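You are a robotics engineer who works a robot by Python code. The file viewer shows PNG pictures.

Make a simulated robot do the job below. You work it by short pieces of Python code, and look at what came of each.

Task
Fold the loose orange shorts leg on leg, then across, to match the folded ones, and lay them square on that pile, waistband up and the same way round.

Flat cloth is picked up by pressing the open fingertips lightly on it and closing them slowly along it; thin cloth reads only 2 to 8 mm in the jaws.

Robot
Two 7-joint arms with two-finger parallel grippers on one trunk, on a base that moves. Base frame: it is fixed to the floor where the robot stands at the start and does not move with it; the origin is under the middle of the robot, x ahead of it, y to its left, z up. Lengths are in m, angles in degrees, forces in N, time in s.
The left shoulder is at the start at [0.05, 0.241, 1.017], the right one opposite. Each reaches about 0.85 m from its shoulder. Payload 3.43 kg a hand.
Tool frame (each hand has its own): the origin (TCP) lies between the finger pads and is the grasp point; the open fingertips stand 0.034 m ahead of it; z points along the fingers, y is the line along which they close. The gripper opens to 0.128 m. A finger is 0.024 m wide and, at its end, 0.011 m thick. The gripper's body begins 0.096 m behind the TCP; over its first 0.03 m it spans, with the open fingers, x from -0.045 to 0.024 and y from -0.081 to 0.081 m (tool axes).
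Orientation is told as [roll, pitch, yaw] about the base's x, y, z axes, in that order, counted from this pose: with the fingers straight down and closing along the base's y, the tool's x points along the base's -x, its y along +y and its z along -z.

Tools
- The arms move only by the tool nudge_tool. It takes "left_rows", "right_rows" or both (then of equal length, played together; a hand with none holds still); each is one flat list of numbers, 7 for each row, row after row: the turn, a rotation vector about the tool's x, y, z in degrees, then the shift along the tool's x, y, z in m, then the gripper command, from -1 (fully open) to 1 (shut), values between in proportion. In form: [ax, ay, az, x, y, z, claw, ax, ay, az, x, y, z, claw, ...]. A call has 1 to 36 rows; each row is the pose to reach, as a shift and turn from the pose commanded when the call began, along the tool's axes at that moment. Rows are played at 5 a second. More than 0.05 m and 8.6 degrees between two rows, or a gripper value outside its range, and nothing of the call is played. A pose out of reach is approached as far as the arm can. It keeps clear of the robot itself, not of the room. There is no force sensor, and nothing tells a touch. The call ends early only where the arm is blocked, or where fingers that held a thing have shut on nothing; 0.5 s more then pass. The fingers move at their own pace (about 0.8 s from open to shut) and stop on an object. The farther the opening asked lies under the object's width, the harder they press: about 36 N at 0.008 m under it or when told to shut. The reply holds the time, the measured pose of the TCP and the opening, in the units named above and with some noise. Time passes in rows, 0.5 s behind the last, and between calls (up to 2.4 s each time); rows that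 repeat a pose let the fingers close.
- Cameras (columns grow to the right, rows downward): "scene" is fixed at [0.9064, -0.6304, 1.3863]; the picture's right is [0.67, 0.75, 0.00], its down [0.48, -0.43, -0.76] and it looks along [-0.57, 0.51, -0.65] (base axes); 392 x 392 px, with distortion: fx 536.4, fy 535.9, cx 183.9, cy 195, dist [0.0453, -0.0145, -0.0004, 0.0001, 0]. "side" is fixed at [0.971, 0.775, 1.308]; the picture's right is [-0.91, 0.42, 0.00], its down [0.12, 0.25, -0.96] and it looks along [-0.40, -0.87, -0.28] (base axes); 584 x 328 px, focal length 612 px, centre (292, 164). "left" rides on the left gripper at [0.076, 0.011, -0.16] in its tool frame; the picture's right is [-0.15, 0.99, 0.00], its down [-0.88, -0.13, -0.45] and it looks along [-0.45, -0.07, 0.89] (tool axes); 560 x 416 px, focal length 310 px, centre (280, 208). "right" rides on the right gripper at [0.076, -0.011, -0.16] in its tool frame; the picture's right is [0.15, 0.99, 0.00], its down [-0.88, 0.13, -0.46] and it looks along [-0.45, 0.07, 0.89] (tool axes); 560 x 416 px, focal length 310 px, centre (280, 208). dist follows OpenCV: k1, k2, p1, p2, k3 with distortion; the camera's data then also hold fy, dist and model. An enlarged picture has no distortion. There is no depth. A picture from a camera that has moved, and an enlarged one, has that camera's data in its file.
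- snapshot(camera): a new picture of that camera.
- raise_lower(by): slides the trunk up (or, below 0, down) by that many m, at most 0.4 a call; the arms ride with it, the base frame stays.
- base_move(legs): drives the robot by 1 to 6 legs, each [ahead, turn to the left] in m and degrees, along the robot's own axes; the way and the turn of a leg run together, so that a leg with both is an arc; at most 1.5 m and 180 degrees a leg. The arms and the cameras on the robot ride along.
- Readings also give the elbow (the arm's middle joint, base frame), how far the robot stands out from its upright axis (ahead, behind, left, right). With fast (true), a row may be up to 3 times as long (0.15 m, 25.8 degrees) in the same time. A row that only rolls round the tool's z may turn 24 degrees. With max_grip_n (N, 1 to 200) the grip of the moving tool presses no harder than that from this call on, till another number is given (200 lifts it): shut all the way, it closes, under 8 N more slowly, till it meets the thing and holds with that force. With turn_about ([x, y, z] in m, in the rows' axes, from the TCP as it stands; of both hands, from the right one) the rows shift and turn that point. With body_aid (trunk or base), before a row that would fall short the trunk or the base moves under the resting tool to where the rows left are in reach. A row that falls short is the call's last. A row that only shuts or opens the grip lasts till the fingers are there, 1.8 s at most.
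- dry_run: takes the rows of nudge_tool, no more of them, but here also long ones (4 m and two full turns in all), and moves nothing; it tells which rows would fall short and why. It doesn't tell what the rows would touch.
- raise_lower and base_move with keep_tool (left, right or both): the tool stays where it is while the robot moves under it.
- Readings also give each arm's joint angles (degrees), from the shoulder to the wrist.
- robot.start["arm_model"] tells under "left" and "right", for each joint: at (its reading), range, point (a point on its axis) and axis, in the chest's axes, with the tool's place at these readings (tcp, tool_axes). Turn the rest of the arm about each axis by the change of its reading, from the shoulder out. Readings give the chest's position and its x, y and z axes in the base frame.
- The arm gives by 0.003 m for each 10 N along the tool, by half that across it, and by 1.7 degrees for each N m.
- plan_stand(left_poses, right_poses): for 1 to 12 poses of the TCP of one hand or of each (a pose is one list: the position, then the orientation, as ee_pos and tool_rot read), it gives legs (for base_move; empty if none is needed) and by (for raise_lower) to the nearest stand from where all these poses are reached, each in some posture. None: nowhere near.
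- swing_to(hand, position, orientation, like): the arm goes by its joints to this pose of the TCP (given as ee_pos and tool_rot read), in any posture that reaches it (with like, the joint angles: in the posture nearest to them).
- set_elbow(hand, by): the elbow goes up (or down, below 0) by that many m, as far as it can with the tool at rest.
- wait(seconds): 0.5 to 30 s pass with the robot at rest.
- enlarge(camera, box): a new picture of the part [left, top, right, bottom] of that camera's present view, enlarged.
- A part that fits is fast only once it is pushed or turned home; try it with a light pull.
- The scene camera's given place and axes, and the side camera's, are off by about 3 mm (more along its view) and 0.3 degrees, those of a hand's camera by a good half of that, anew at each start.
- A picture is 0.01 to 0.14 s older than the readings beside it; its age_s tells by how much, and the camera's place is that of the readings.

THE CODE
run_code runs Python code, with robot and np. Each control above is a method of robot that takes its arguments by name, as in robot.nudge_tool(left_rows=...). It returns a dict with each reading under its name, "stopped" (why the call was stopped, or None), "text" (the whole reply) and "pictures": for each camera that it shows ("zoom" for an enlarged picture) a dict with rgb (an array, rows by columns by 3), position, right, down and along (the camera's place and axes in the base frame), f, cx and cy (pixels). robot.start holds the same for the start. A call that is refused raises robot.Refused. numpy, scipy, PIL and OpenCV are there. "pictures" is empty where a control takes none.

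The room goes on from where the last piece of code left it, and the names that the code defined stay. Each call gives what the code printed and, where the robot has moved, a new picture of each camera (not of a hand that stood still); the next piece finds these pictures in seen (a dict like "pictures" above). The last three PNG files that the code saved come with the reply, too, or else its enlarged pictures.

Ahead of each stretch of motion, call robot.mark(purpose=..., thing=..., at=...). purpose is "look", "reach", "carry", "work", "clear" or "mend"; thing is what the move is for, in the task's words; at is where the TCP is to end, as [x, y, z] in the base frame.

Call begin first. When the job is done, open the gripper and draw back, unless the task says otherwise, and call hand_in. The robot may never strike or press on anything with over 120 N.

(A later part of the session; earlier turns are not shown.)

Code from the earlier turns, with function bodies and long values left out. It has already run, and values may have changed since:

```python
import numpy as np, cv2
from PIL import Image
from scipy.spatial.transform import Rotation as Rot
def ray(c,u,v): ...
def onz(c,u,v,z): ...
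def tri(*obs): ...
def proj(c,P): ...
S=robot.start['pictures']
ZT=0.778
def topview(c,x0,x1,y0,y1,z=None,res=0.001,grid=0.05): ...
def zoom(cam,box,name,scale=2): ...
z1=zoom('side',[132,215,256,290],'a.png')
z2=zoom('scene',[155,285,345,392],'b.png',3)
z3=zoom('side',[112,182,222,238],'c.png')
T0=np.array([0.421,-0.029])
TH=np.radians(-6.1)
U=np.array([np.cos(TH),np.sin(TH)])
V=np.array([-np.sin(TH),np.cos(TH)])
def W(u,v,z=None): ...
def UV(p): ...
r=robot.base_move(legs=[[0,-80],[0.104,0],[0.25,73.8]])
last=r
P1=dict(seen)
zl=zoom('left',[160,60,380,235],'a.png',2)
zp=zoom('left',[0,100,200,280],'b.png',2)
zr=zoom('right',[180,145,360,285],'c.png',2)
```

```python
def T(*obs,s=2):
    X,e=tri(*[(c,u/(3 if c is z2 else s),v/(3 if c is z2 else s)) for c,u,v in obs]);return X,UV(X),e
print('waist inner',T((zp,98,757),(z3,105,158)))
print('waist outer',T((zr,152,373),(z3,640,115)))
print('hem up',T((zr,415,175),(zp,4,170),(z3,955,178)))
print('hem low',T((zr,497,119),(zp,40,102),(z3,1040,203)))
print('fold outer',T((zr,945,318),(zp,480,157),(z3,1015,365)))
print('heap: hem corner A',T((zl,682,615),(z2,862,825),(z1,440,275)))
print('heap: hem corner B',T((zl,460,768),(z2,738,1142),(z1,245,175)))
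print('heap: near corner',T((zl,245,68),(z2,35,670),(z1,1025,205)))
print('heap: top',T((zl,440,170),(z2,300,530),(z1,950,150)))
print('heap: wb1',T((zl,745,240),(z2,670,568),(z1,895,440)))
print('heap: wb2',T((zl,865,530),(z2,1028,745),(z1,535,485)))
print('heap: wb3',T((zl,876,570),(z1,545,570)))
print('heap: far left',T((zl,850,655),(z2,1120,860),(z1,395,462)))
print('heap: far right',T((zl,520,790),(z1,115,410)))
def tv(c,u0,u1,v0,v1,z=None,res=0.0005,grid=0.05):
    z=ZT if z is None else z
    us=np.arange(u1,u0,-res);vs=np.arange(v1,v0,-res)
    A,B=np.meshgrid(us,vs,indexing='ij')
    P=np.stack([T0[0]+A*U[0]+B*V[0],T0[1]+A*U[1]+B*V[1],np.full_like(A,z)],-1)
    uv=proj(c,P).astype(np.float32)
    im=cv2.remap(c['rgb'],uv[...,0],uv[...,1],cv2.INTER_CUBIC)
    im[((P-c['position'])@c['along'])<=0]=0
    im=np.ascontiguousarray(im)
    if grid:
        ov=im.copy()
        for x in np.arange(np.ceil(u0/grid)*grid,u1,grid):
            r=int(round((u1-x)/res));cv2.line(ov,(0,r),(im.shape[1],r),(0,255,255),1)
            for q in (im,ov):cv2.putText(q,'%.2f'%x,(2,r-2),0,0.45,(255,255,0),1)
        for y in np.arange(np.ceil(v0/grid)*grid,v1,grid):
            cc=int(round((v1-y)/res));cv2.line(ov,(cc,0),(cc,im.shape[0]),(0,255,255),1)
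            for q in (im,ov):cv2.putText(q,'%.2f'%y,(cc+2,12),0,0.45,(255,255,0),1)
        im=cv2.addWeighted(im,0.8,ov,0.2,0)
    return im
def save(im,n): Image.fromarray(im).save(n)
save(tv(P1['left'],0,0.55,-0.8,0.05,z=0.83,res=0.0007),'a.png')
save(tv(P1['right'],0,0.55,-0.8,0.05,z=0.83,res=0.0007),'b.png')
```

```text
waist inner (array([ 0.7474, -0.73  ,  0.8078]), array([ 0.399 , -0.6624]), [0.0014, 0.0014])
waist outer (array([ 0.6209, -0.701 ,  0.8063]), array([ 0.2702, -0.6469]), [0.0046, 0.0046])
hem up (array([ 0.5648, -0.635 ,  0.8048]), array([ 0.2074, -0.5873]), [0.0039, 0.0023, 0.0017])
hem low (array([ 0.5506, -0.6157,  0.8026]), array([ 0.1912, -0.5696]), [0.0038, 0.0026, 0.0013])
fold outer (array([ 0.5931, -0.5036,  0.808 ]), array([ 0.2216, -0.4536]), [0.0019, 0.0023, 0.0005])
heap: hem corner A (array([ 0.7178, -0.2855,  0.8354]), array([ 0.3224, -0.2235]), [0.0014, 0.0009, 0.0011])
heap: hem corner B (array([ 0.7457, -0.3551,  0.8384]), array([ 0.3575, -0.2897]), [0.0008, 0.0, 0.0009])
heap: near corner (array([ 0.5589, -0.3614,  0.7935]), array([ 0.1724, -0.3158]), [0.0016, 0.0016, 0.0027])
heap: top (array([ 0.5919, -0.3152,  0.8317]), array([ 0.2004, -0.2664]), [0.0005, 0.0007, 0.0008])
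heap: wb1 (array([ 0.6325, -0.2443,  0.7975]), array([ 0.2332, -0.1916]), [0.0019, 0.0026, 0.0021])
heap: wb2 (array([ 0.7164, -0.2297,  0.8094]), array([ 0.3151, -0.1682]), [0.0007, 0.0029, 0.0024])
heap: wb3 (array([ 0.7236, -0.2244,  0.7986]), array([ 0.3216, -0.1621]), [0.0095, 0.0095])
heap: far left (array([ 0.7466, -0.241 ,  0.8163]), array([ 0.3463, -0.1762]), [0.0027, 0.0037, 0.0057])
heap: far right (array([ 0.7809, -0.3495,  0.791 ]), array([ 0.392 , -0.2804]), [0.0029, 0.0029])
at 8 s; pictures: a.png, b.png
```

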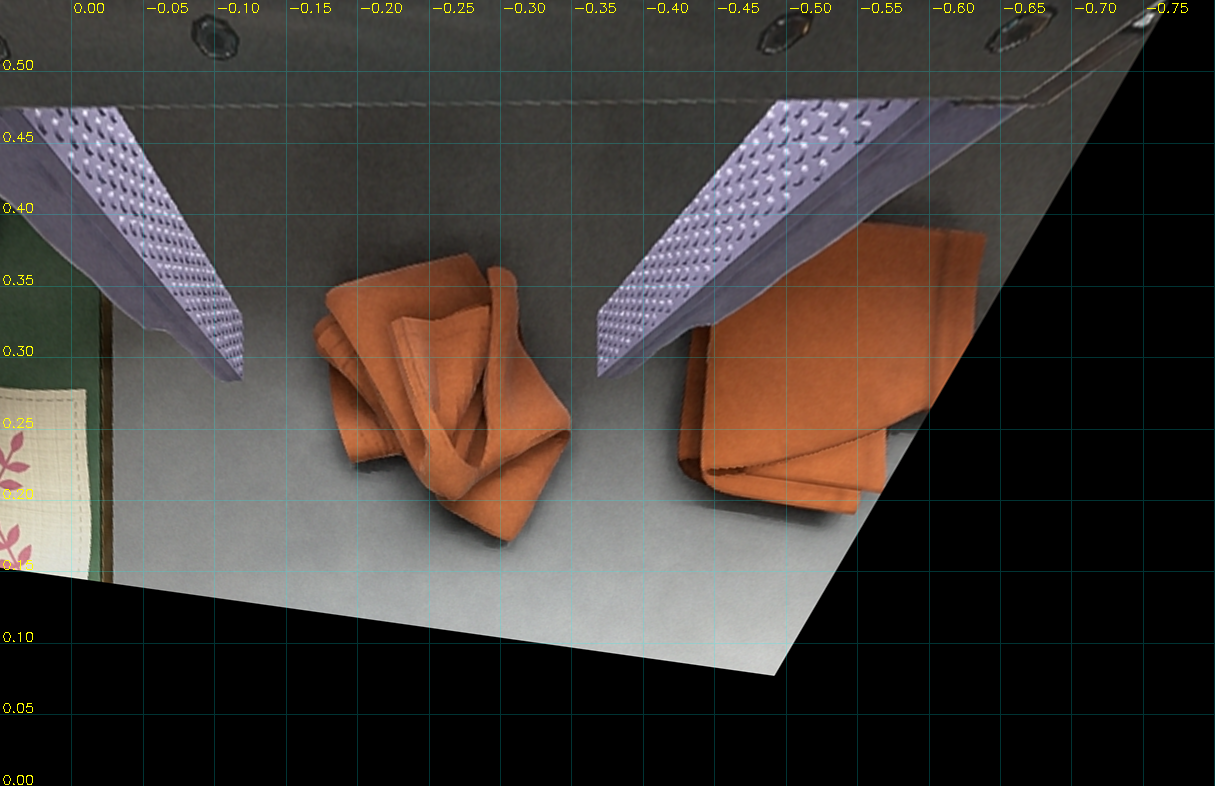

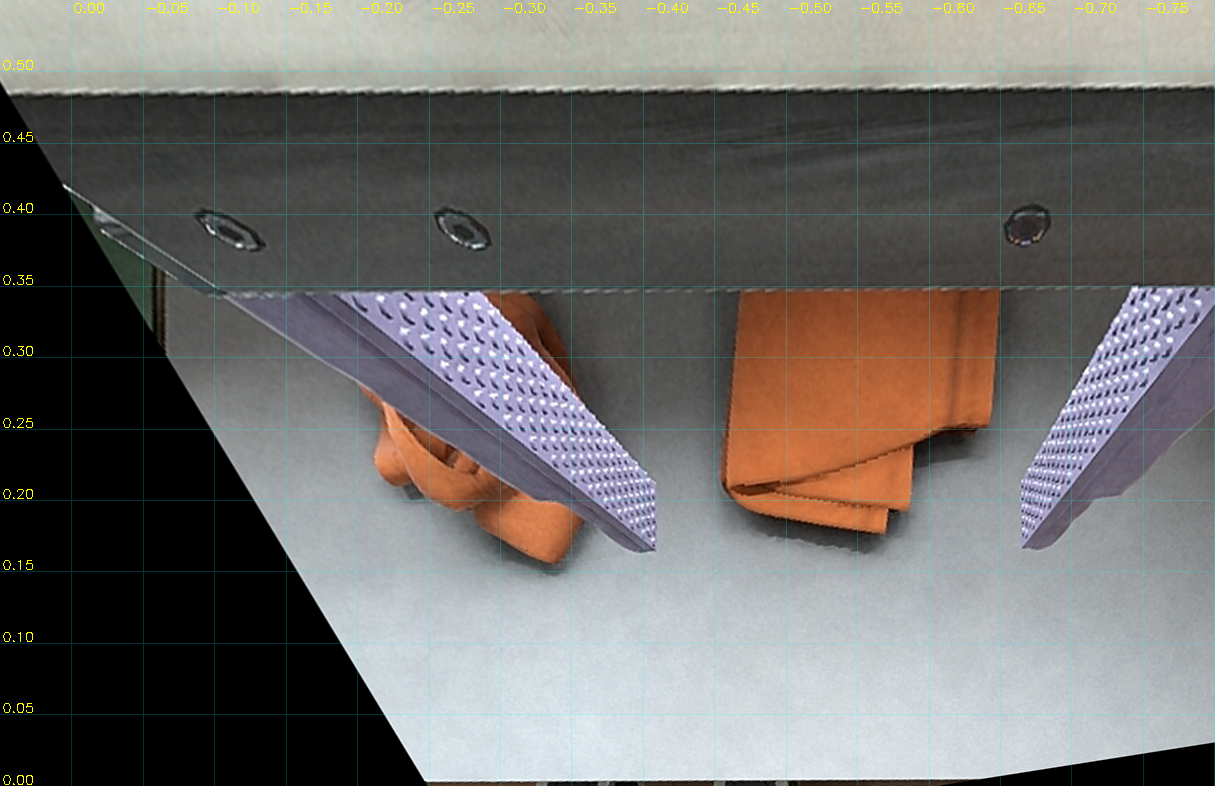

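```python
zl2=zoom('left',[265,100,360,200],'a.png',2)
z4=zoom('side',[150,240,245,293],'b.png',2)
z5=zoom('scene',[245,295,345,365],'c.png',3)
```

```text
at 8 s; pictures: a.png, b.png, c.png
```

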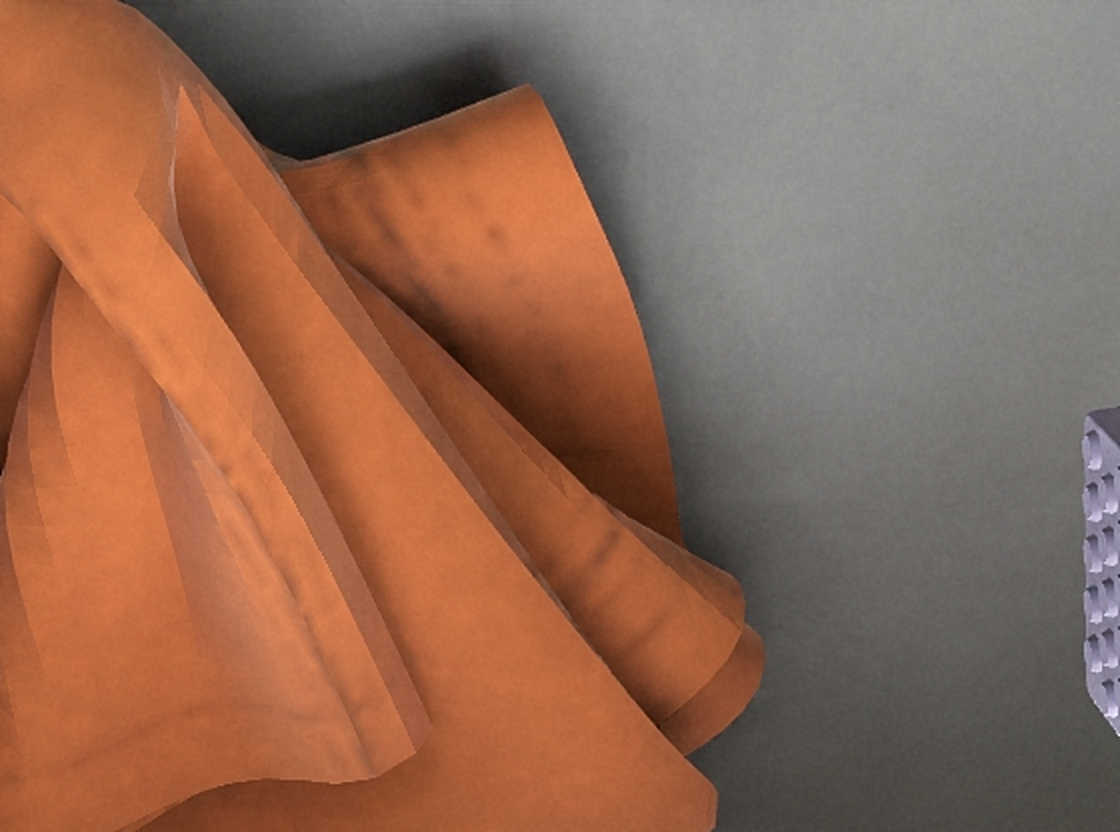

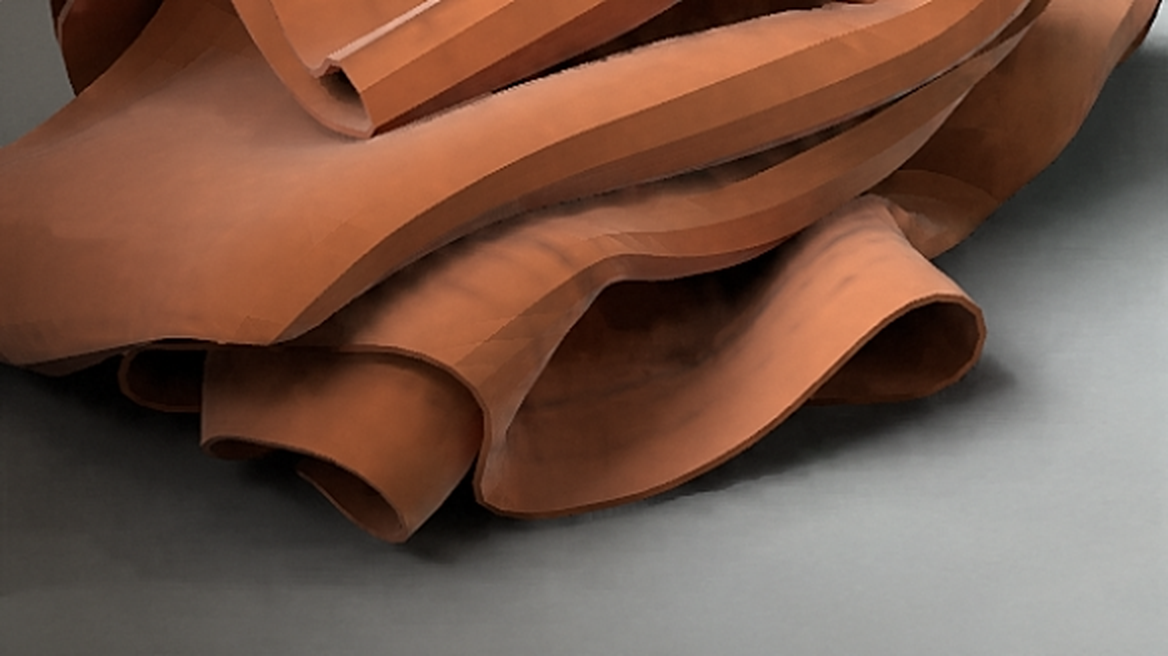

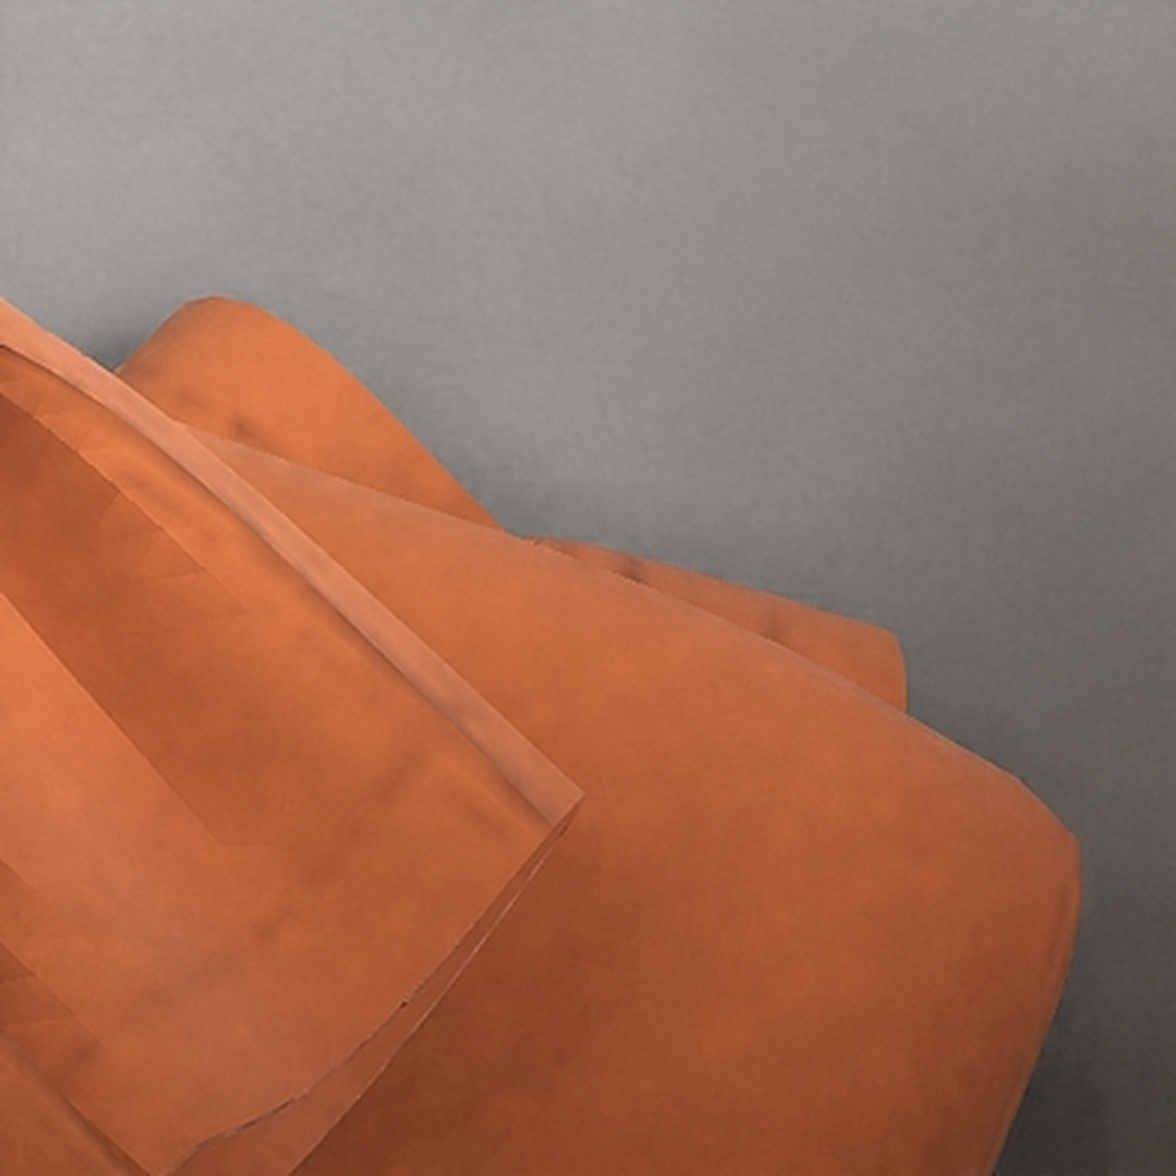

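```python
def zavg(cam,box,n=4):
    zs=[robot.enlarge(camera=cam,box=box)['pictures']['zoom'] for _ in range(n)]
    z=dict(zs[0]);z['rgb']=np.mean([q['rgb'].astype(np.float32) for q in zs],0);return z
def enh(z,name,s=2,gain=6,sig=8):
    g=np.log(z['rgb'].astype(np.float32)[...,0]+8)
    g=cv2.GaussianBlur(g,(0,0),0.8)
    m=cv2.medianBlur((np.clip(g/5.6,0,1)*255).astype(np.uint8),int(sig)*2+1).astype(np.float32)/255*5.6
    m=cv2.GaussianBlur(m,(0,0),1.0)
    o=np.clip(0.55+gain*(g-m),0,1)*255
    o=cv2.resize(o.astype(np.uint8),None,fx=s,fy=s,interpolation=cv2.INTER_CUBIC);save(o,name)
za=zavg('left',[265,100,360,200]);enh(za,'a.png')
zb=zavg('side',[150,240,245,293]);enh(zb,'b.png')
zc=zavg('left',[170,60,350,235]);enh(zc,'c.png',sig=5)
```

```text
at 8 s; pictures: a.png, b.png, c.png
```

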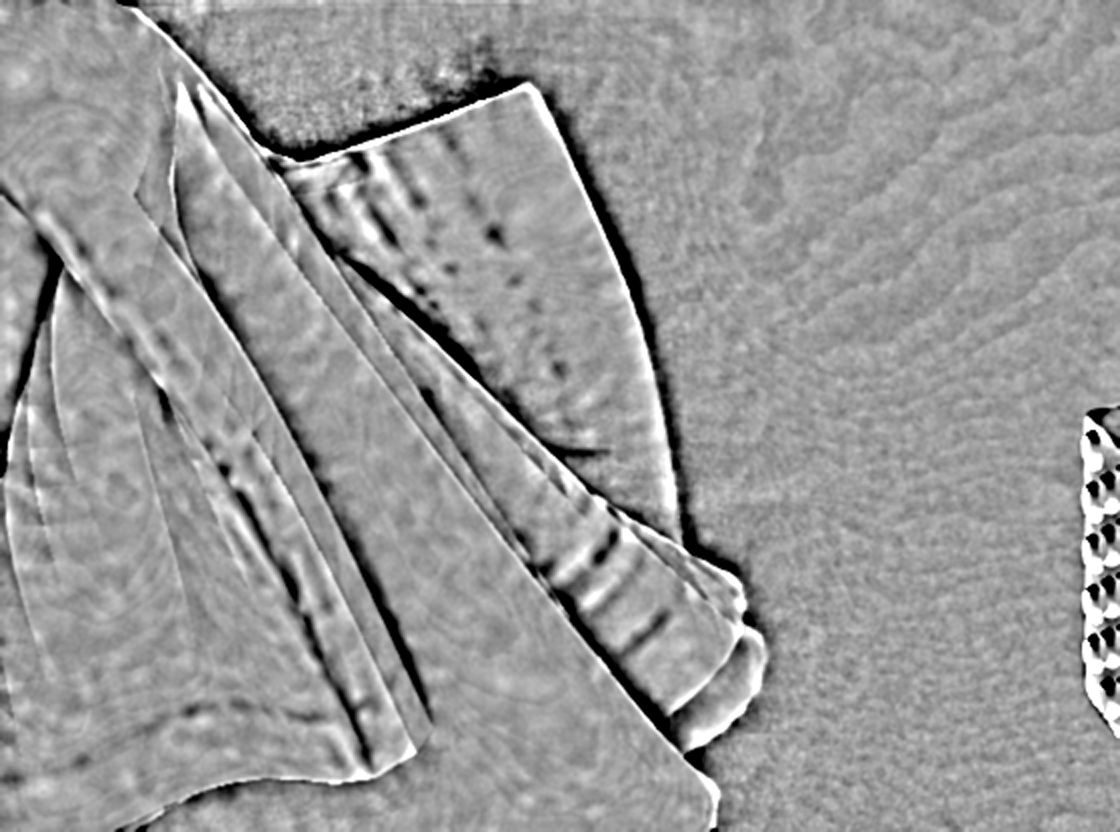

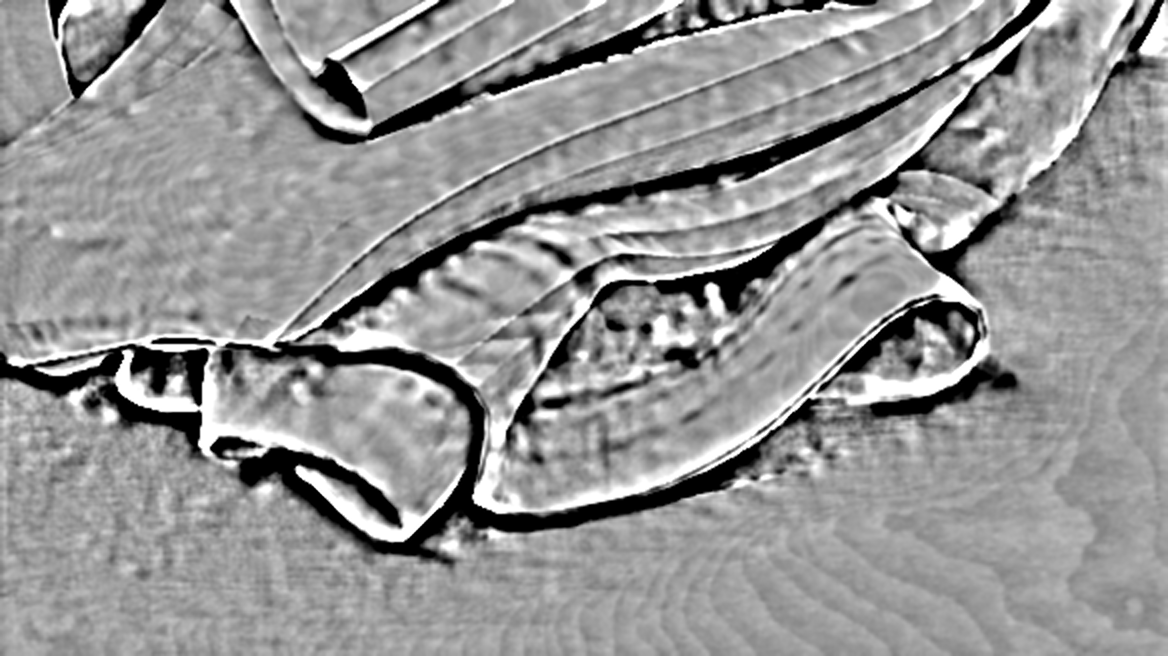

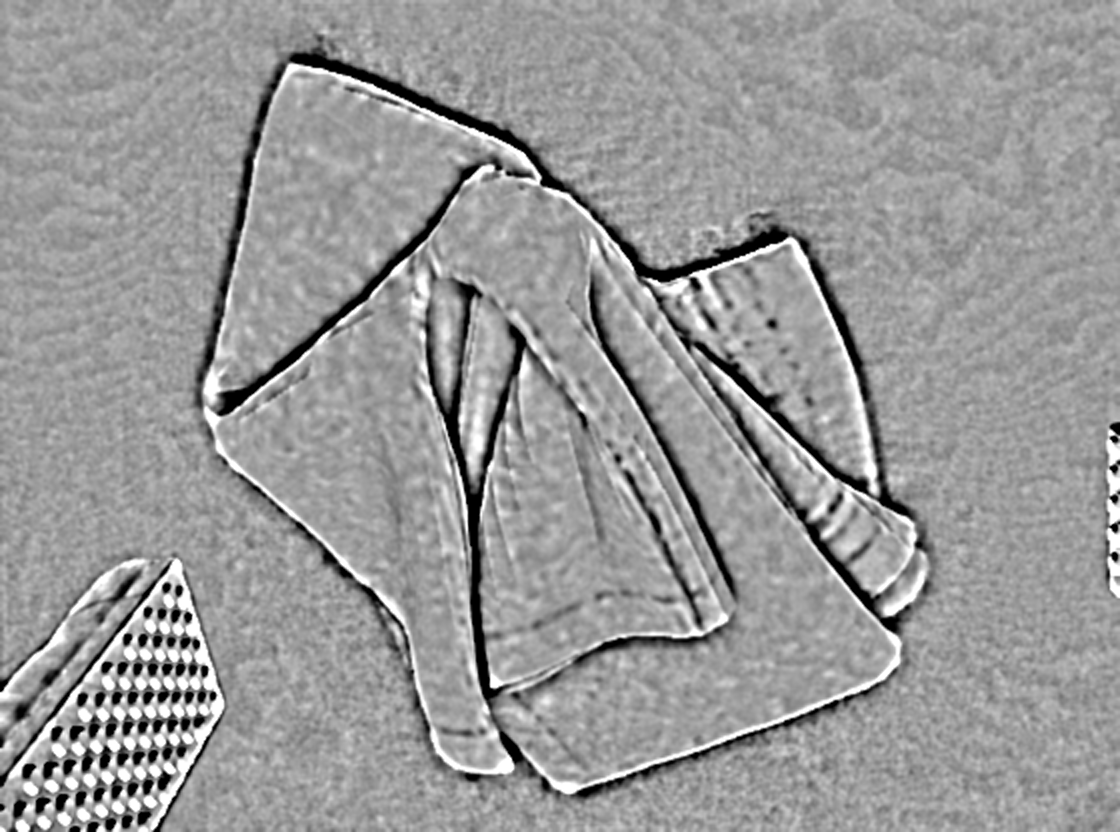

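```python
from scipy.spatial.transform import Slerp
from scipy.optimize import least_squares
R0=np.diag([-1.,1,-1])
def Rof(rpy): return Rot.from_euler('xyz',rpy,degrees=True).as_matrix()@R0
def rpyof(R): return Rot.from_matrix(R@R0).as_euler('xyz',degrees=True)
RT=Rot.from_euler('z',TH).as_matrix()   # table axes in base
def Rzy(z,y):
    "tool frame from finger direction z and closing direction y, both in table axes"
    z=np.array(z,float);z/=np.linalg.norm(z);y=np.array(y,float);y-=z*(y@z);y/=np.linalg.norm(y)
    return RT@np.stack([np.cross(y,z),y,z],1)
def Rt(yaw=0,pitch=0,roll=0):
    "yaw in table axes; pitch>0: fingers lean to the side away from the camera; roll about tool x"
    return RT@Rot.from_euler('z',yaw,degrees=True).as_matrix()@Rot.from_euler('y',-pitch,degrees=True).as_matrix()@Rot.from_euler('x',roll,degrees=True).as_matrix()@R0
def UVZ(p): p=np.asarray(p,float); return np.r_[UV(p),p[2]]
AM=robot.start['arm_model']
def fk(h,q,rd=None,pts=False):
    rd=rd or last;m=AM[h];R=np.eye(3);t=np.zeros(3);J=[]
    for i in range(7):
        a=np.array(m['axis'][i]);a/=np.linalg.norm(a);p=np.array(m['point'][i])
        J.append(R@p+t)
        Ri=Rot.from_rotvec(a*np.radians(q[i]-m['at'][i])).as_matrix()
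        t=t+R@(p-Ri@p);R=R@Ri
    C=np.array(rd['chest axes']);c=np.array(rd['chest position'])
    C=C.T if False else C
    Cm=C.T
    P=c+Cm@(R@np.array(m['tcp'])+t);Rr=Cm@R@np.array(m['tool_axes']).T
    if pts: return P,Rr,np.array([c+Cm@j for j in J])
    return P,Rr
for h in ('left','right'):
    P,R,J=fk(h,last[h+'_joint angles'],pts=True);print(P,rpyof(R),last[h+'_ee_pos'],J[3],last[h+'_elbow'])
def ik(h,P,R,q0,rd=None,w=0.0005):
    rg=np.array(AM[h]['range'],float);q0=np.clip(np.array(q0,float),rg[:,0]+2.1,rg[:,1]-2.1)
    def f(q):
        p,r=fk(h,q,rd);return np.r_[(p-P)*10,Rot.from_matrix(r@R.T).as_rotvec()*2,(q-q0)*w]
    s=least_squares(f,q0,bounds=(rg[:,0]+2,rg[:,1]-2),max_nfev=60);e=f(s.x)
    return s.x,np.linalg.norm(e[:3])/10,np.degrees(np.linalg.norm(e[3:6])/2)
CMD={}
def sync(rd,hands=('left','right')):
    for h in hands: CMD[h]=[np.array(rd[h+'_ee_pos'],float),Rof(rd[h+'_tool_rot']),CMD[h][2] if h in CMD else -1.0]
sync(last)
def g_of(w): return float(np.clip(1-2*w/0.128,-1,1))
def seg(a,b,n,ease=False):
    s=Slerp([0,1],Rot.from_matrix([a[1],b[1]]));out=[]
    for i in range(1,n+1):
        t=i/n
        if ease: t=0.5*t+0.5*(1-np.cos(np.pi*t))/2
        out.append([a[0]+(b[0]-a[0])*t,s(t).as_matrix(),a[2]+(b[2]-a[2])*t])
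    return out
def nneed(a,b,step=0.04,ang=7.5):
    return max(1,int(np.ceil(max(np.linalg.norm(b[0]-a[0])/step,np.degrees(Rot.from_matrix(a[1].T@b[1]).magnitude())/ang)-1e-6)))
def path(h,wps,start=None,step=0.04,ang=7.5):
    "wps: (uvz, R, grip[, rows])"
    cur=start or CMD[h];out=[]
    for w in wps:
        b=[cur[0] if w[0] is None else W(*w[0]),cur[1] if w[1] is None else w[1],cur[2] if w[2] is None else w[2]]
        n=w[3] if len(w)>3 else nneed(cur,b,step,ang)
        out+=seg(cur,b,n);cur=b
    return out
def smooth(h,ps,k=1,start=None):
    a=start or CMD[h]
    for _ in range(k):
        L=[a]+ps;ps=[[0.25*L[i-1][0]+0.5*L[i][0]+0.25*L[i+1][0],Rot.from_matrix([L[i-1][1],L[i][1],L[i+1][1]]).mean([1,2,1]).as_matrix(),L[i][2]] for i in range(1,len(L)-1)]+[L[-1]]
    return ps
def rows(h,ps):
    p0,r0,_=CMD[h];o=[]
    for p,r,g in ps: o+=list(Rot.from_matrix(r0.T@r).as_rotvec(degrees=True))+list(r0.T@(p-p0))+[g]
    return [float(x) for x in o]
def pad(L,Rr):
    if L and Rr:
        n=max(len(L),len(Rr));L=L+[L[-1]]*(n-len(L));Rr=Rr+[Rr[-1]]*(n-len(Rr))
    return L,Rr
def dry(L=None,Rr=None):
    L,Rr=pad(L,Rr);kw={}
    n=len(L or Rr);idx=sorted(set(np.linspace(0,n-1,min(n,36)).round().astype(int)))
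    if L:kw['left_rows']=rows('left',[L[i] for i in idx])
    if Rr:kw['right_rows']=rows('right',[Rr[i] for i in idx])
    print(n,'rows;',robot.dry_run(**kw)['text'])
def show(r):
    print('t',r['t'],'stopped',r['stopped'],'chest z',r['chest position'][2])
    for h in ('left','right'):
        print(h,'uvz',UVZ(r[h+'_ee_pos']),'rot',r[h+'_tool_rot'],'w',r[h+'_grip_width'],'q',r[h+'_joint angles'],'elb',UVZ(r[h+'_elbow']),'err',np.round(np.array(r[h+'_ee_pos'])-CMD[h][0],4))
def go(L=None,Rr=None,**kw):
    global last
    L,Rr=pad(L,Rr);n=len(L or Rr)
    for i in range(0,n,36):
        k=dict(kw)
        if L:k['left_rows']=rows('left',L[i:i+36])
        if Rr:k['right_rows']=rows('right',Rr[i:i+36])
        r=robot.nudge_tool(**k);last=r
        if L:CMD['left']=list(L[i:i+36][-1])
        if Rr:CMD['right']=list(Rr[i:i+36][-1])
        if r['stopped']:
            print(r['text']);show(r);sync(r);return r
    show(r);return r
def ikpath(h,ps,q=None,rd=None,every=1,verbose=True):
    q=q if q is not None else last[h+'_joint angles']
    for i,(p,R,g) in enumerate(ps):
        if i%every and i!=len(ps)-1: continue
        q,e,a=ik(h,p,R,q,rd)
        if verbose and (e>0.002 or a>1 or i==len(ps)-1): print(h,i,np.round(q),round(e,4),round(a,1),'elbow',UVZ(fk(h,q,rd,True)[2][3]))
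    return q
# where is the line on the waistband
for z in (0.778,0.785): print([UVZ(onz(za,u/2,v/2,z)) for u,v in [(560,450),(610,452),(670,455),(530,88),(690,545)]])
print([UVZ(onz(zb,u/2,v/2,0.775)) for u,v in [(605,420),(605,460),(605,500),(520,515),(400,540),(900,402)]])
```

```text
[ 0.6297 -0.2825  1.0418] [ 0.031  -0.1038 -5.501 ] [0.6296, -0.2829, 1.0415] [ 0.4916 -0.0201  1.2275] [0.492, -0.02, 1.227]
[ 0.478  -0.5906  1.0579] [ 0.2448  0.0852 -5.5186] [0.478, -0.5905, 1.0578] [ 0.2293 -0.7415  1.2163] [0.23, -0.742, 1.216]
[array([ 0.2965, -0.1929,  0.778 ]), array([ 0.298 , -0.1846,  0.778 ]), array([ 0.3   , -0.1745,  0.778 ]), array([ 0.2367, -0.1922,  0.778 ]), array([ 0.3164, -0.1723,  0.778 ])]
[array([ 0.2942, -0.1934,  0.785 ]), array([ 0.2957, -0.1852,  0.785 ]), array([ 0.2976, -0.1753,  0.785 ]), array([ 0.2354, -0.1927,  0.785 ]), array([ 0.3138, -0.1731,  0.785 ])]
[array([ 0.2852, -0.2195,  0.775 ]), array([ 0.2877, -0.2058,  0.775 ]), array([ 0.2902, -0.1924,  0.775 ]), array([ 0.3034, -0.1916,  0.775 ]), array([ 0.3221, -0.1893,  0.775 ]), array([ 0.2399, -0.2108,  0.775 ])]
at 8 s; pictures: none, as the robot has not moved
```

```python
def edge_v(c,u,z,v0=-0.04,v1=0.02):
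    vs=np.arange(v0,v1,0.0002);o=[]
    for du in np.linspace(-0.01,0.01,11):
        P=np.array([W(u+du,v,z) for v in vs]);uv=proj(c,P).astype(np.float32)
        o.append(cv2.remap(c['rgb'].astype(np.float32),uv[None,:,0]-0.5,uv[None,:,1]-0.5,cv2.INTER_LINEAR)[0,:,2])
    g=np.mean(o,0);hi=g[:30].mean();lo=g.min();i=np.argmax(g<(hi+lo)/2);return vs[i]
def edge_u(c,v,z,u0=0.03,u1=-0.03):
    us=np.arange(u0,u1,-0.0002);o=[]
    for dv in np.linspace(-0.01,0.01,11):
        P=np.array([W(u,v+dv,z) for u in us]);uv=proj(c,P).astype(np.float32)
        o.append(cv2.remap(c['rgb'].astype(np.float32),uv[None,:,0]-0.5,uv[None,:,1]-0.5,cv2.INTER_LINEAR)[0,:,2])
    g=np.mean(o,0);hi=g[:30].mean();lo=g.min();i=np.argmax(g<(hi+lo)/2);return us[i]
for z in (0.770,0.775,0.78):
    print(z,'left edge',[round(edge_v(c,0.2,z),4) for c in (S['left'],P1['left'],S['scene'],S['side'])],[round(edge_v(c,0.05,z),4) for c in (S['left'],S['right'],S['scene'],S['side'])])
    print(z,'front edge',[round(edge_u(c,-0.3,z),4) for c in (S['left'],S['right'],S['scene'],S['side'])],[round(edge_u(c,-0.52,z),4) for c in (S['right'],P1['right'],S['side'])])
```

```text
0.77 left edge [np.float64(-0.0036), np.float64(0.003), np.float64(0.0064), np.float64(-0.0208)] [np.float64(-0.0038), np.float64(-0.0036), np.float64(0.0056), np.float64(-0.0218)]
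0.77 front edge [np.float64(0.004), np.float64(0.0002), np.float64(-0.007), np.float64(-0.0112)] [np.float64(0.001), np.float64(-0.0012), np.float64(-0.0098)]
0.775 left edge [np.float64(-0.003), np.float64(0.0004), np.float64(0.0018), np.float64(-0.0128)] [np.float64(-0.0032), np.float64(-0.0054), np.float64(0.001), np.float64(-0.0136)]
0.775 front edge [np.float64(0.0032), np.float64(-0.0014), np.float64(-0.0026), np.float64(-0.0066)] [np.float64(-0.0006), np.float64(-0.0006), np.float64(-0.0054)]
0.78 left edge [np.float64(-0.0024), np.float64(-0.002), np.float64(-0.0028), np.float64(-0.0048)] [np.float64(-0.0026), np.float64(-0.0006), np.float64(-0.0036), np.float64(-0.0056)]
0.78 front edge [np.float64(0.0024), np.float64(-0.003), np.float64(0.0018), np.float64(-0.0022)] [np.float64(-0.0022), np.float64(-0.0002), np.float64(-0.001)]
at 8 s; pictures: none, as the robot has not moved
```

```python
ZT=0.780
def rd_at(dz):
    d=dict(last);c=np.array(last['chest position'],float).copy();c[2]+=dz;d['chest position']=c;return d
for dz in (0,0.1,0.2):
    rd=rd_at(dz);print('dz',dz)
    st=[CMD['left'][0]+[0,0,dz],CMD['left'][1],-1]
    ps=path('left',[((0.26,-0.19,0.815),Rt(-90),0)],start=st);q=ikpath('left',ps,rd=rd,every=3)
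    ps=path('left',[((0.22,-0.2,1.1),Rt(-90,10),0),((0.2,-0.2,1.25),Rt(-90,40),0)],start=ps[-1]);q2=ikpath('left',ps,q=q,rd=rd,every=3)
    ps=path('left',[((0.26,-0.19,0.815),Rt(-90),0),((0.2,-0.2,1.25),Rt(-90,0),0)],start=st);q2=ikpath('left',ps,rd=rd,every=3)
    ps=path('left',[((0.26,-0.19,0.815),Rt(-90),0),((0.2,-0.2,1.25),Rt(-45,45),0)],start=st);q2=ikpath('left',ps,rd=rd,every=3)
```

```text
dz 0
left 12 [ 108.   19. -108.   91.  107.  -79.  -23.] 0.0 0.0 elbow [0.1278 0.0747 1.1046]
left 11 [ 133.   25.  -78.   60.  141. -100.  -28.] 0.0 0.0 elbow [0.0499 0.1025 1.2183]
left 23 [ 159.   -2. -132.   43.  162. -113.  -53.] 0.0171 7.3 elbow [-0.0333 -0.0357  1.3007]
left 23 [146.  33. -86.  87. 124. -81.  22.] 0.0 0.0 elbow [-0.0108  0.1445  1.2422]
dz 0.1
left 12 [ 100.   17. -115.   90.  100.  -68.  -21.] 0.0 0.0 elbow [0.1407 0.063  1.1613]
left 11 [125.  36. -81.  85. 139. -85. -27.] 0.0 0.0 elbow [0.0519 0.1589 1.2709]
left 23 [ 141.    9.  -99.   60.  136. -113.  -33.] 0.0 0.0 elbow [0.0394 0.0182 1.3554]
left 23 [141.  42. -90. 108. 117. -69.  30.] 0.0 0.0 elbow [-0.0072  0.1833  1.307 ]
dz 0.2
left 12 [  90.   12. -122.   83.   95.  -58.  -21.] 0.0 0.0 elbow [0.1485 0.0407 1.2084]
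left 11 [118.  44. -87. 101. 134. -72. -29.] 0.0 0.0 elbow [0.0484 0.1914 1.331 ]
left 23 [ 131.   17.  -96.   82.  129. -101.  -23.] 0.0 0.0 elbow [0.07   0.0618 1.4155]
left 23 [135.  47. -96. 124. 104. -58.  38.] 0.0 0.0 elbow [0.0008 0.2045 1.3748]
at 8 s; pictures: none, as the robot has not moved
```

```python
robot.mark(purpose='reach',thing='waistband of the loose orange shorts',at=list(W(0.28,-0.18,0.885)))
L=path('left',[((0.28,-0.18,0.885),Rt(-90),g_of(0.075))],ang=8)
dry(L);r=go(L)
P2=dict(seen) if False else r['pictures']
za=zavg('left',[170,70,390,250],3);Image.fromarray(za['rgb'].astype(np.uint8)).resize((1120,832),Image.LANCZOS).save('a.png');enh(za,'b.png')
```

```text
12 rows; every row is in reach
t 10.7 stopped None chest z 1.0163
left uvz [ 0.2801 -0.1801  0.8845] rot [-0.1, 0.0, -96.1] w 0.075 q [111.7, 19.1, -101.8, 83.7, 111.0, -88.1, -28.5] elb [0.1207 0.0753 1.123 ] err [ 0.0001 -0.0001 -0.0005]
right uvz [ 0.1166 -0.5521  1.0578] rot [0.3, 0.1, -5.5] w 0.128 q [-5.8, 128.2, 39.7, 107.9, -42.6, 102.2, -140.7] elb [-0.1143 -0.7283  1.216 ] err [0.0003 0.0001 0.    ]
at 11 s; pictures: scene, left, side, a.png, b.png
```

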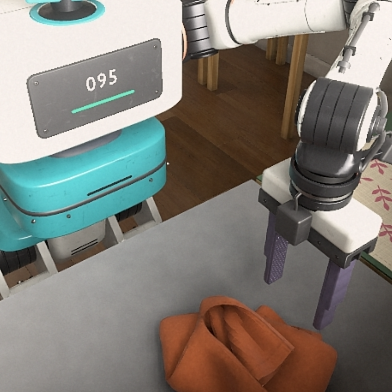

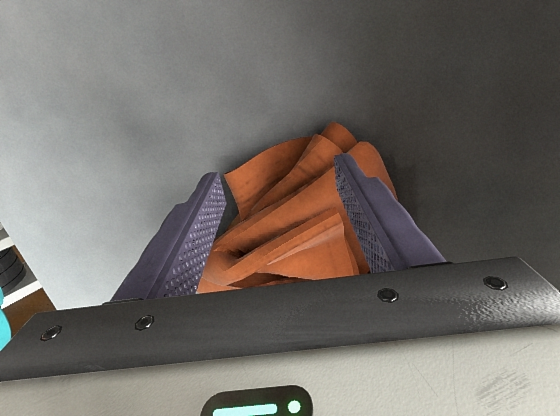

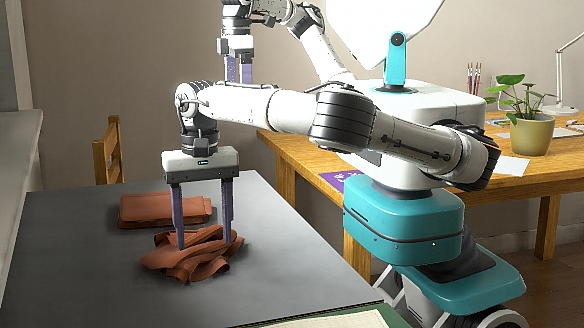

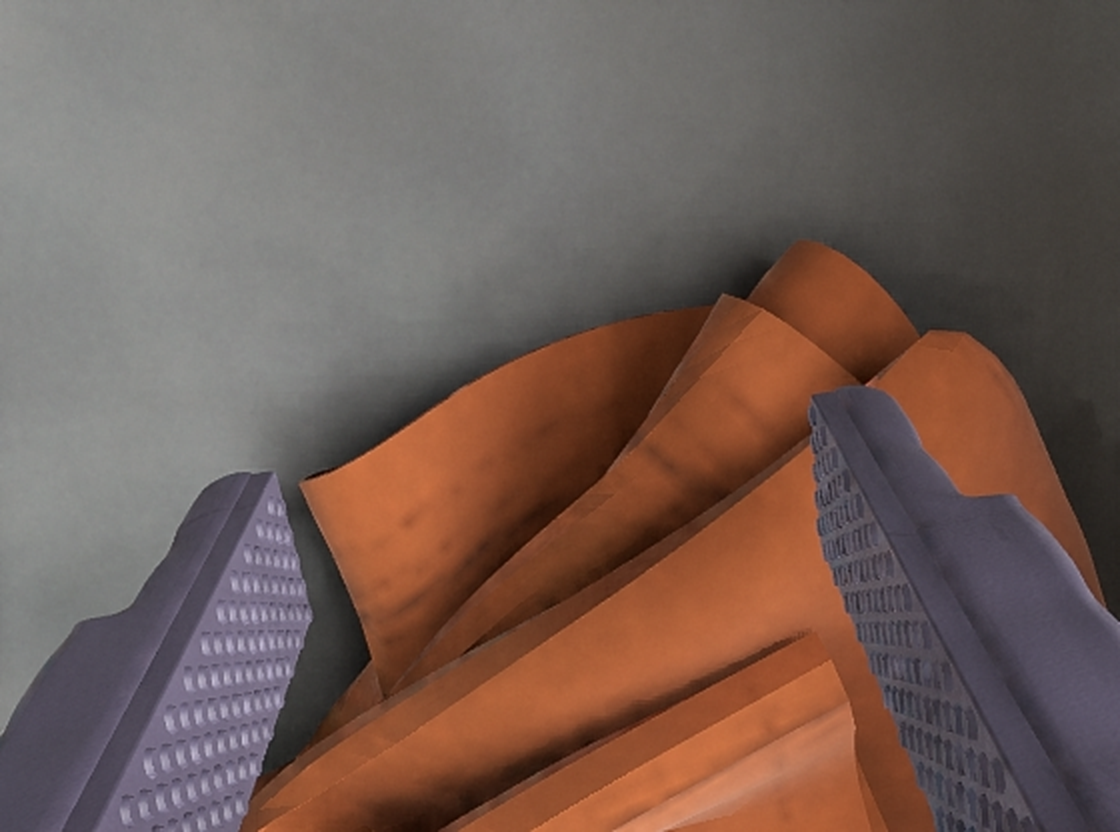

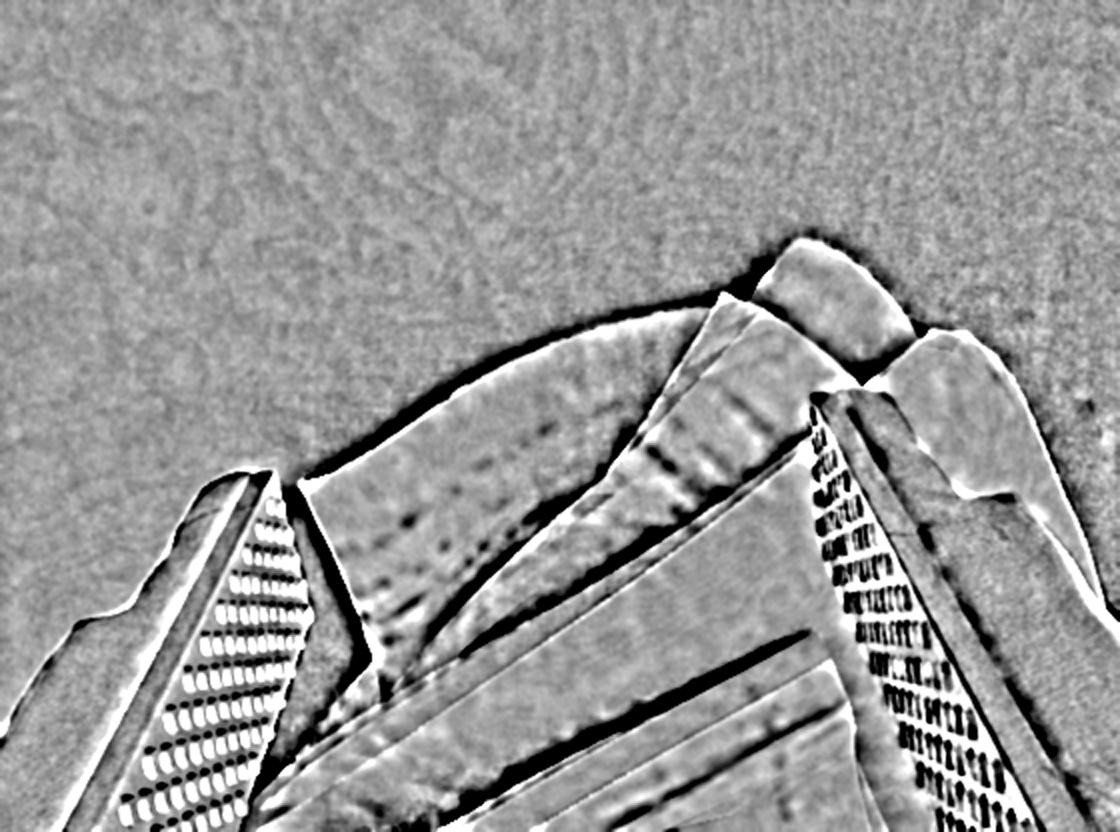

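```python
zb=zavg('right',[410,165,510,265],4);Image.fromarray(zb['rgb'].astype(np.uint8)).resize((1120,832),Image.LANCZOS).save('a.png');enh(zb,'b.png')
zc=zavg('side',[195,232,250,278],4);Image.fromarray(np.clip(zc['rgb']*1.3,0,255).astype(np.uint8)).resize((1168,656),Image.LANCZOS).save('c.png')
print(T((za,302,483),(zl2,530,88)))
print(T((za,378,660),(zl2,300,160)))
print(T((za,725,295),(zl2,742,600)))
```

```text
(array([ 0.6314, -0.245 ,  0.7969]), array([ 0.2322, -0.1925]), [0.0015, 0.0015])
(array([ 0.6335, -0.2821,  0.7986]), array([ 0.2382, -0.2291]), [0.0006, 0.0006])
(array([ 0.714 , -0.228 ,  0.8106]), array([ 0.3125, -0.1667]), [0.0027, 0.0027])
at 11 s; pictures: a.png, b.png, c.png
```

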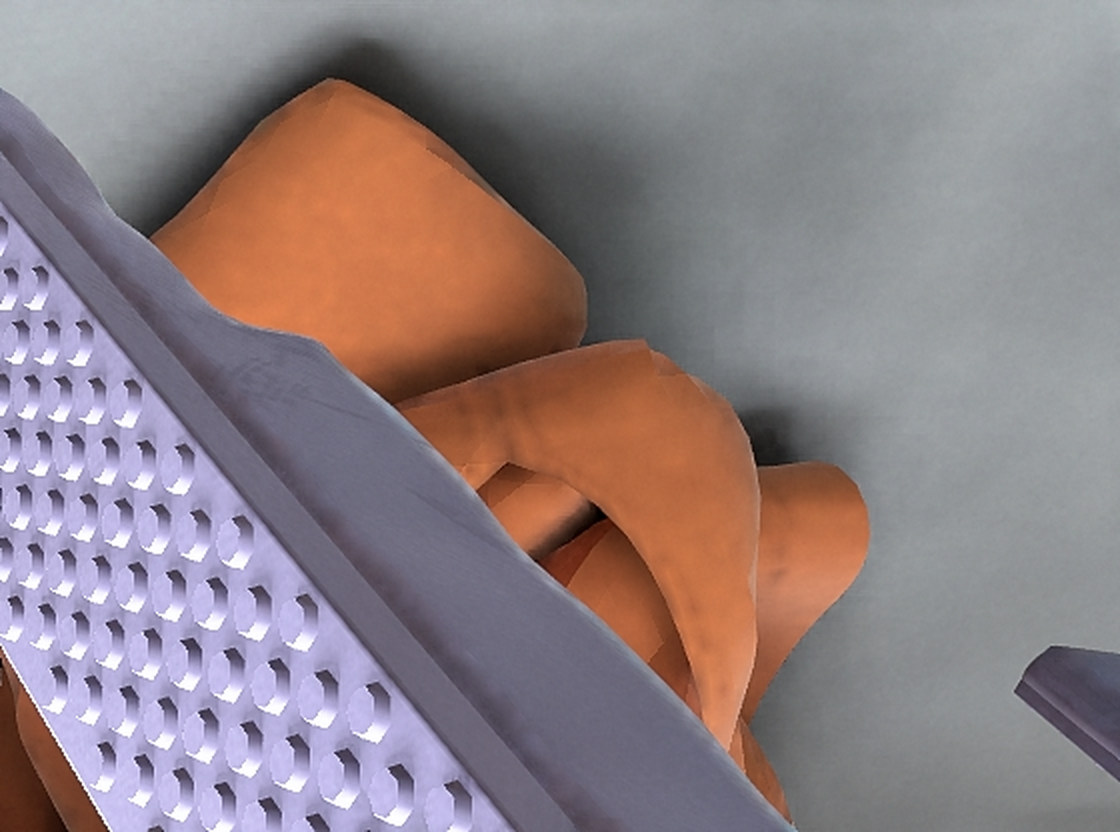

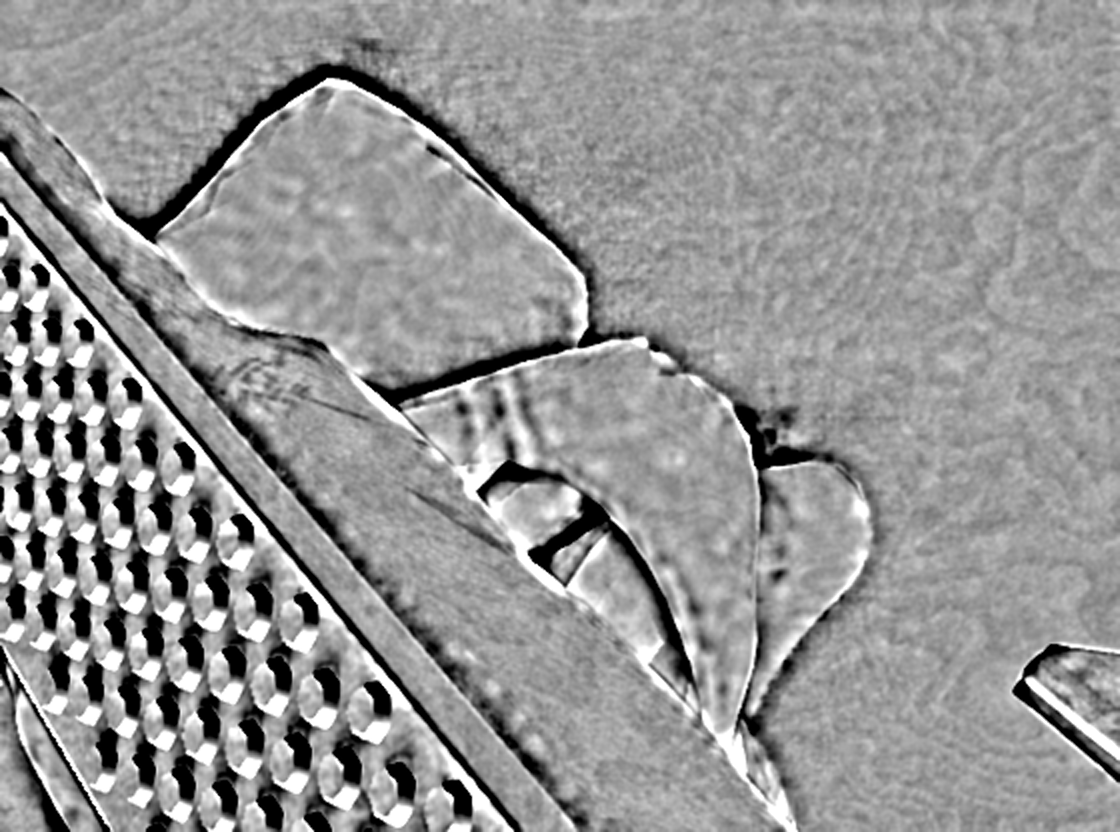

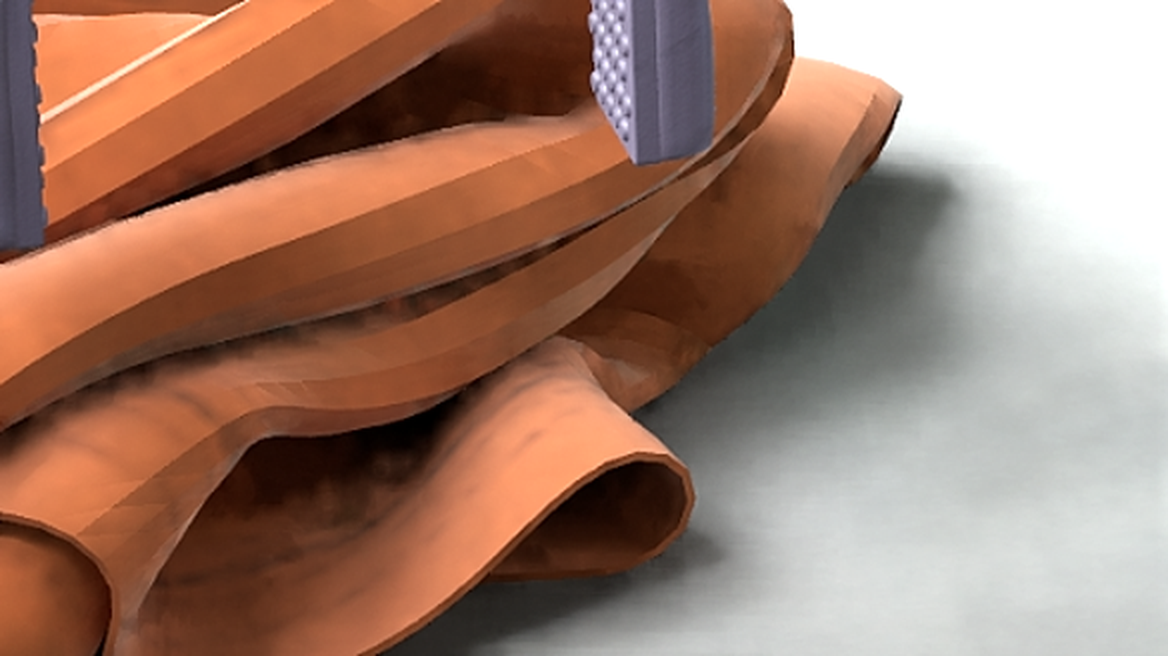

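```python
print([UVZ(onz(za,u/2,v/2,z)) for u,v,z in [(520,545,0.805),(470,590,0.805),(520,610,0.822),(450,660,0.822)]])
robot.mark(purpose='reach',thing='waistband of the loose orange shorts',at=list(W(0.243,-0.201,0.8145)))
Rg=Rt(-86)
L=path('left',[((0.246,-0.196,0.855),Rg,g_of(0.048),2),((0.243,-0.201,0.825),Rg,None,2),((0.243,-0.201,0.8145),Rg,None,2),(None,None,None,1),(None,None,1.0,5),(None,None,None,1)])
r=go(L)
```

```text
[array([ 0.2696, -0.2061,  0.805 ]), array([ 0.259 , -0.2137,  0.805 ]), array([ 0.2693, -0.211 ,  0.822 ]), array([ 0.2555, -0.2188,  0.822 ])]
t 14.7 stopped None chest z 1.0163
left uvz [ 0.2441 -0.2014  0.8183] rot [0.7, -0.2, -92.1] w 0.003 q [107.8, 18.9, -105.4, 94.6, 105.6, -79.2, -14.5] elb [0.1289 0.0741 1.103 ] err [ 0.001  -0.0005  0.0038]
right uvz [ 0.1163 -0.5522  1.0578] rot [0.3, 0.1, -5.5] w 0.128 q [-5.8, 128.2, 39.7, 107.9, -42.6, 102.2, -140.7] elb [-0.1143 -0.7283  1.216 ] err [0.     0.0001 0.    ]
at 15 s; pictures: scene, left, side
```

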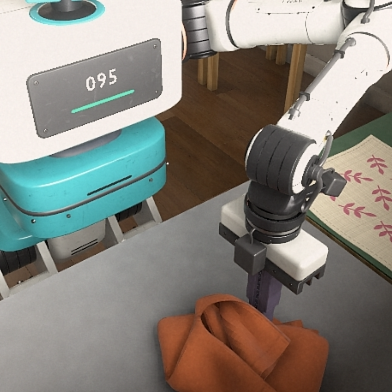

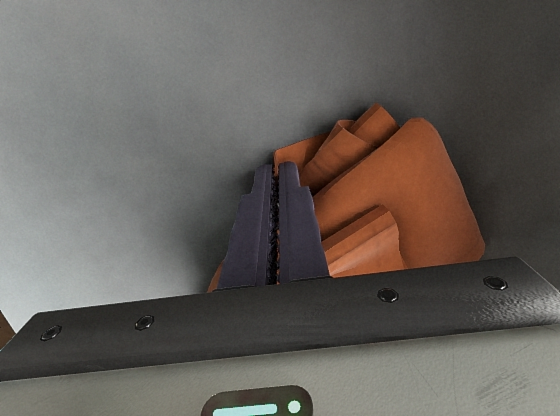

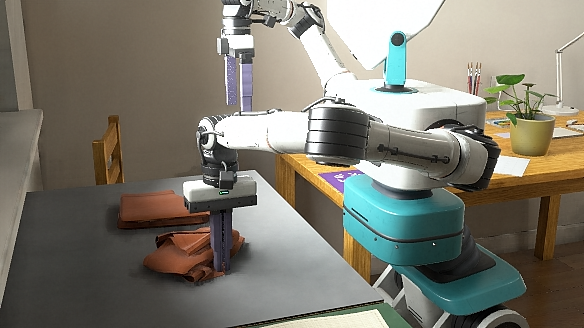

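```python
z=zoom('left',[225,115,345,215],'a.png');z=zoom('side',[185,240,255,290],'b.png')
```

```text
at 15 s; pictures: a.png, b.png
```

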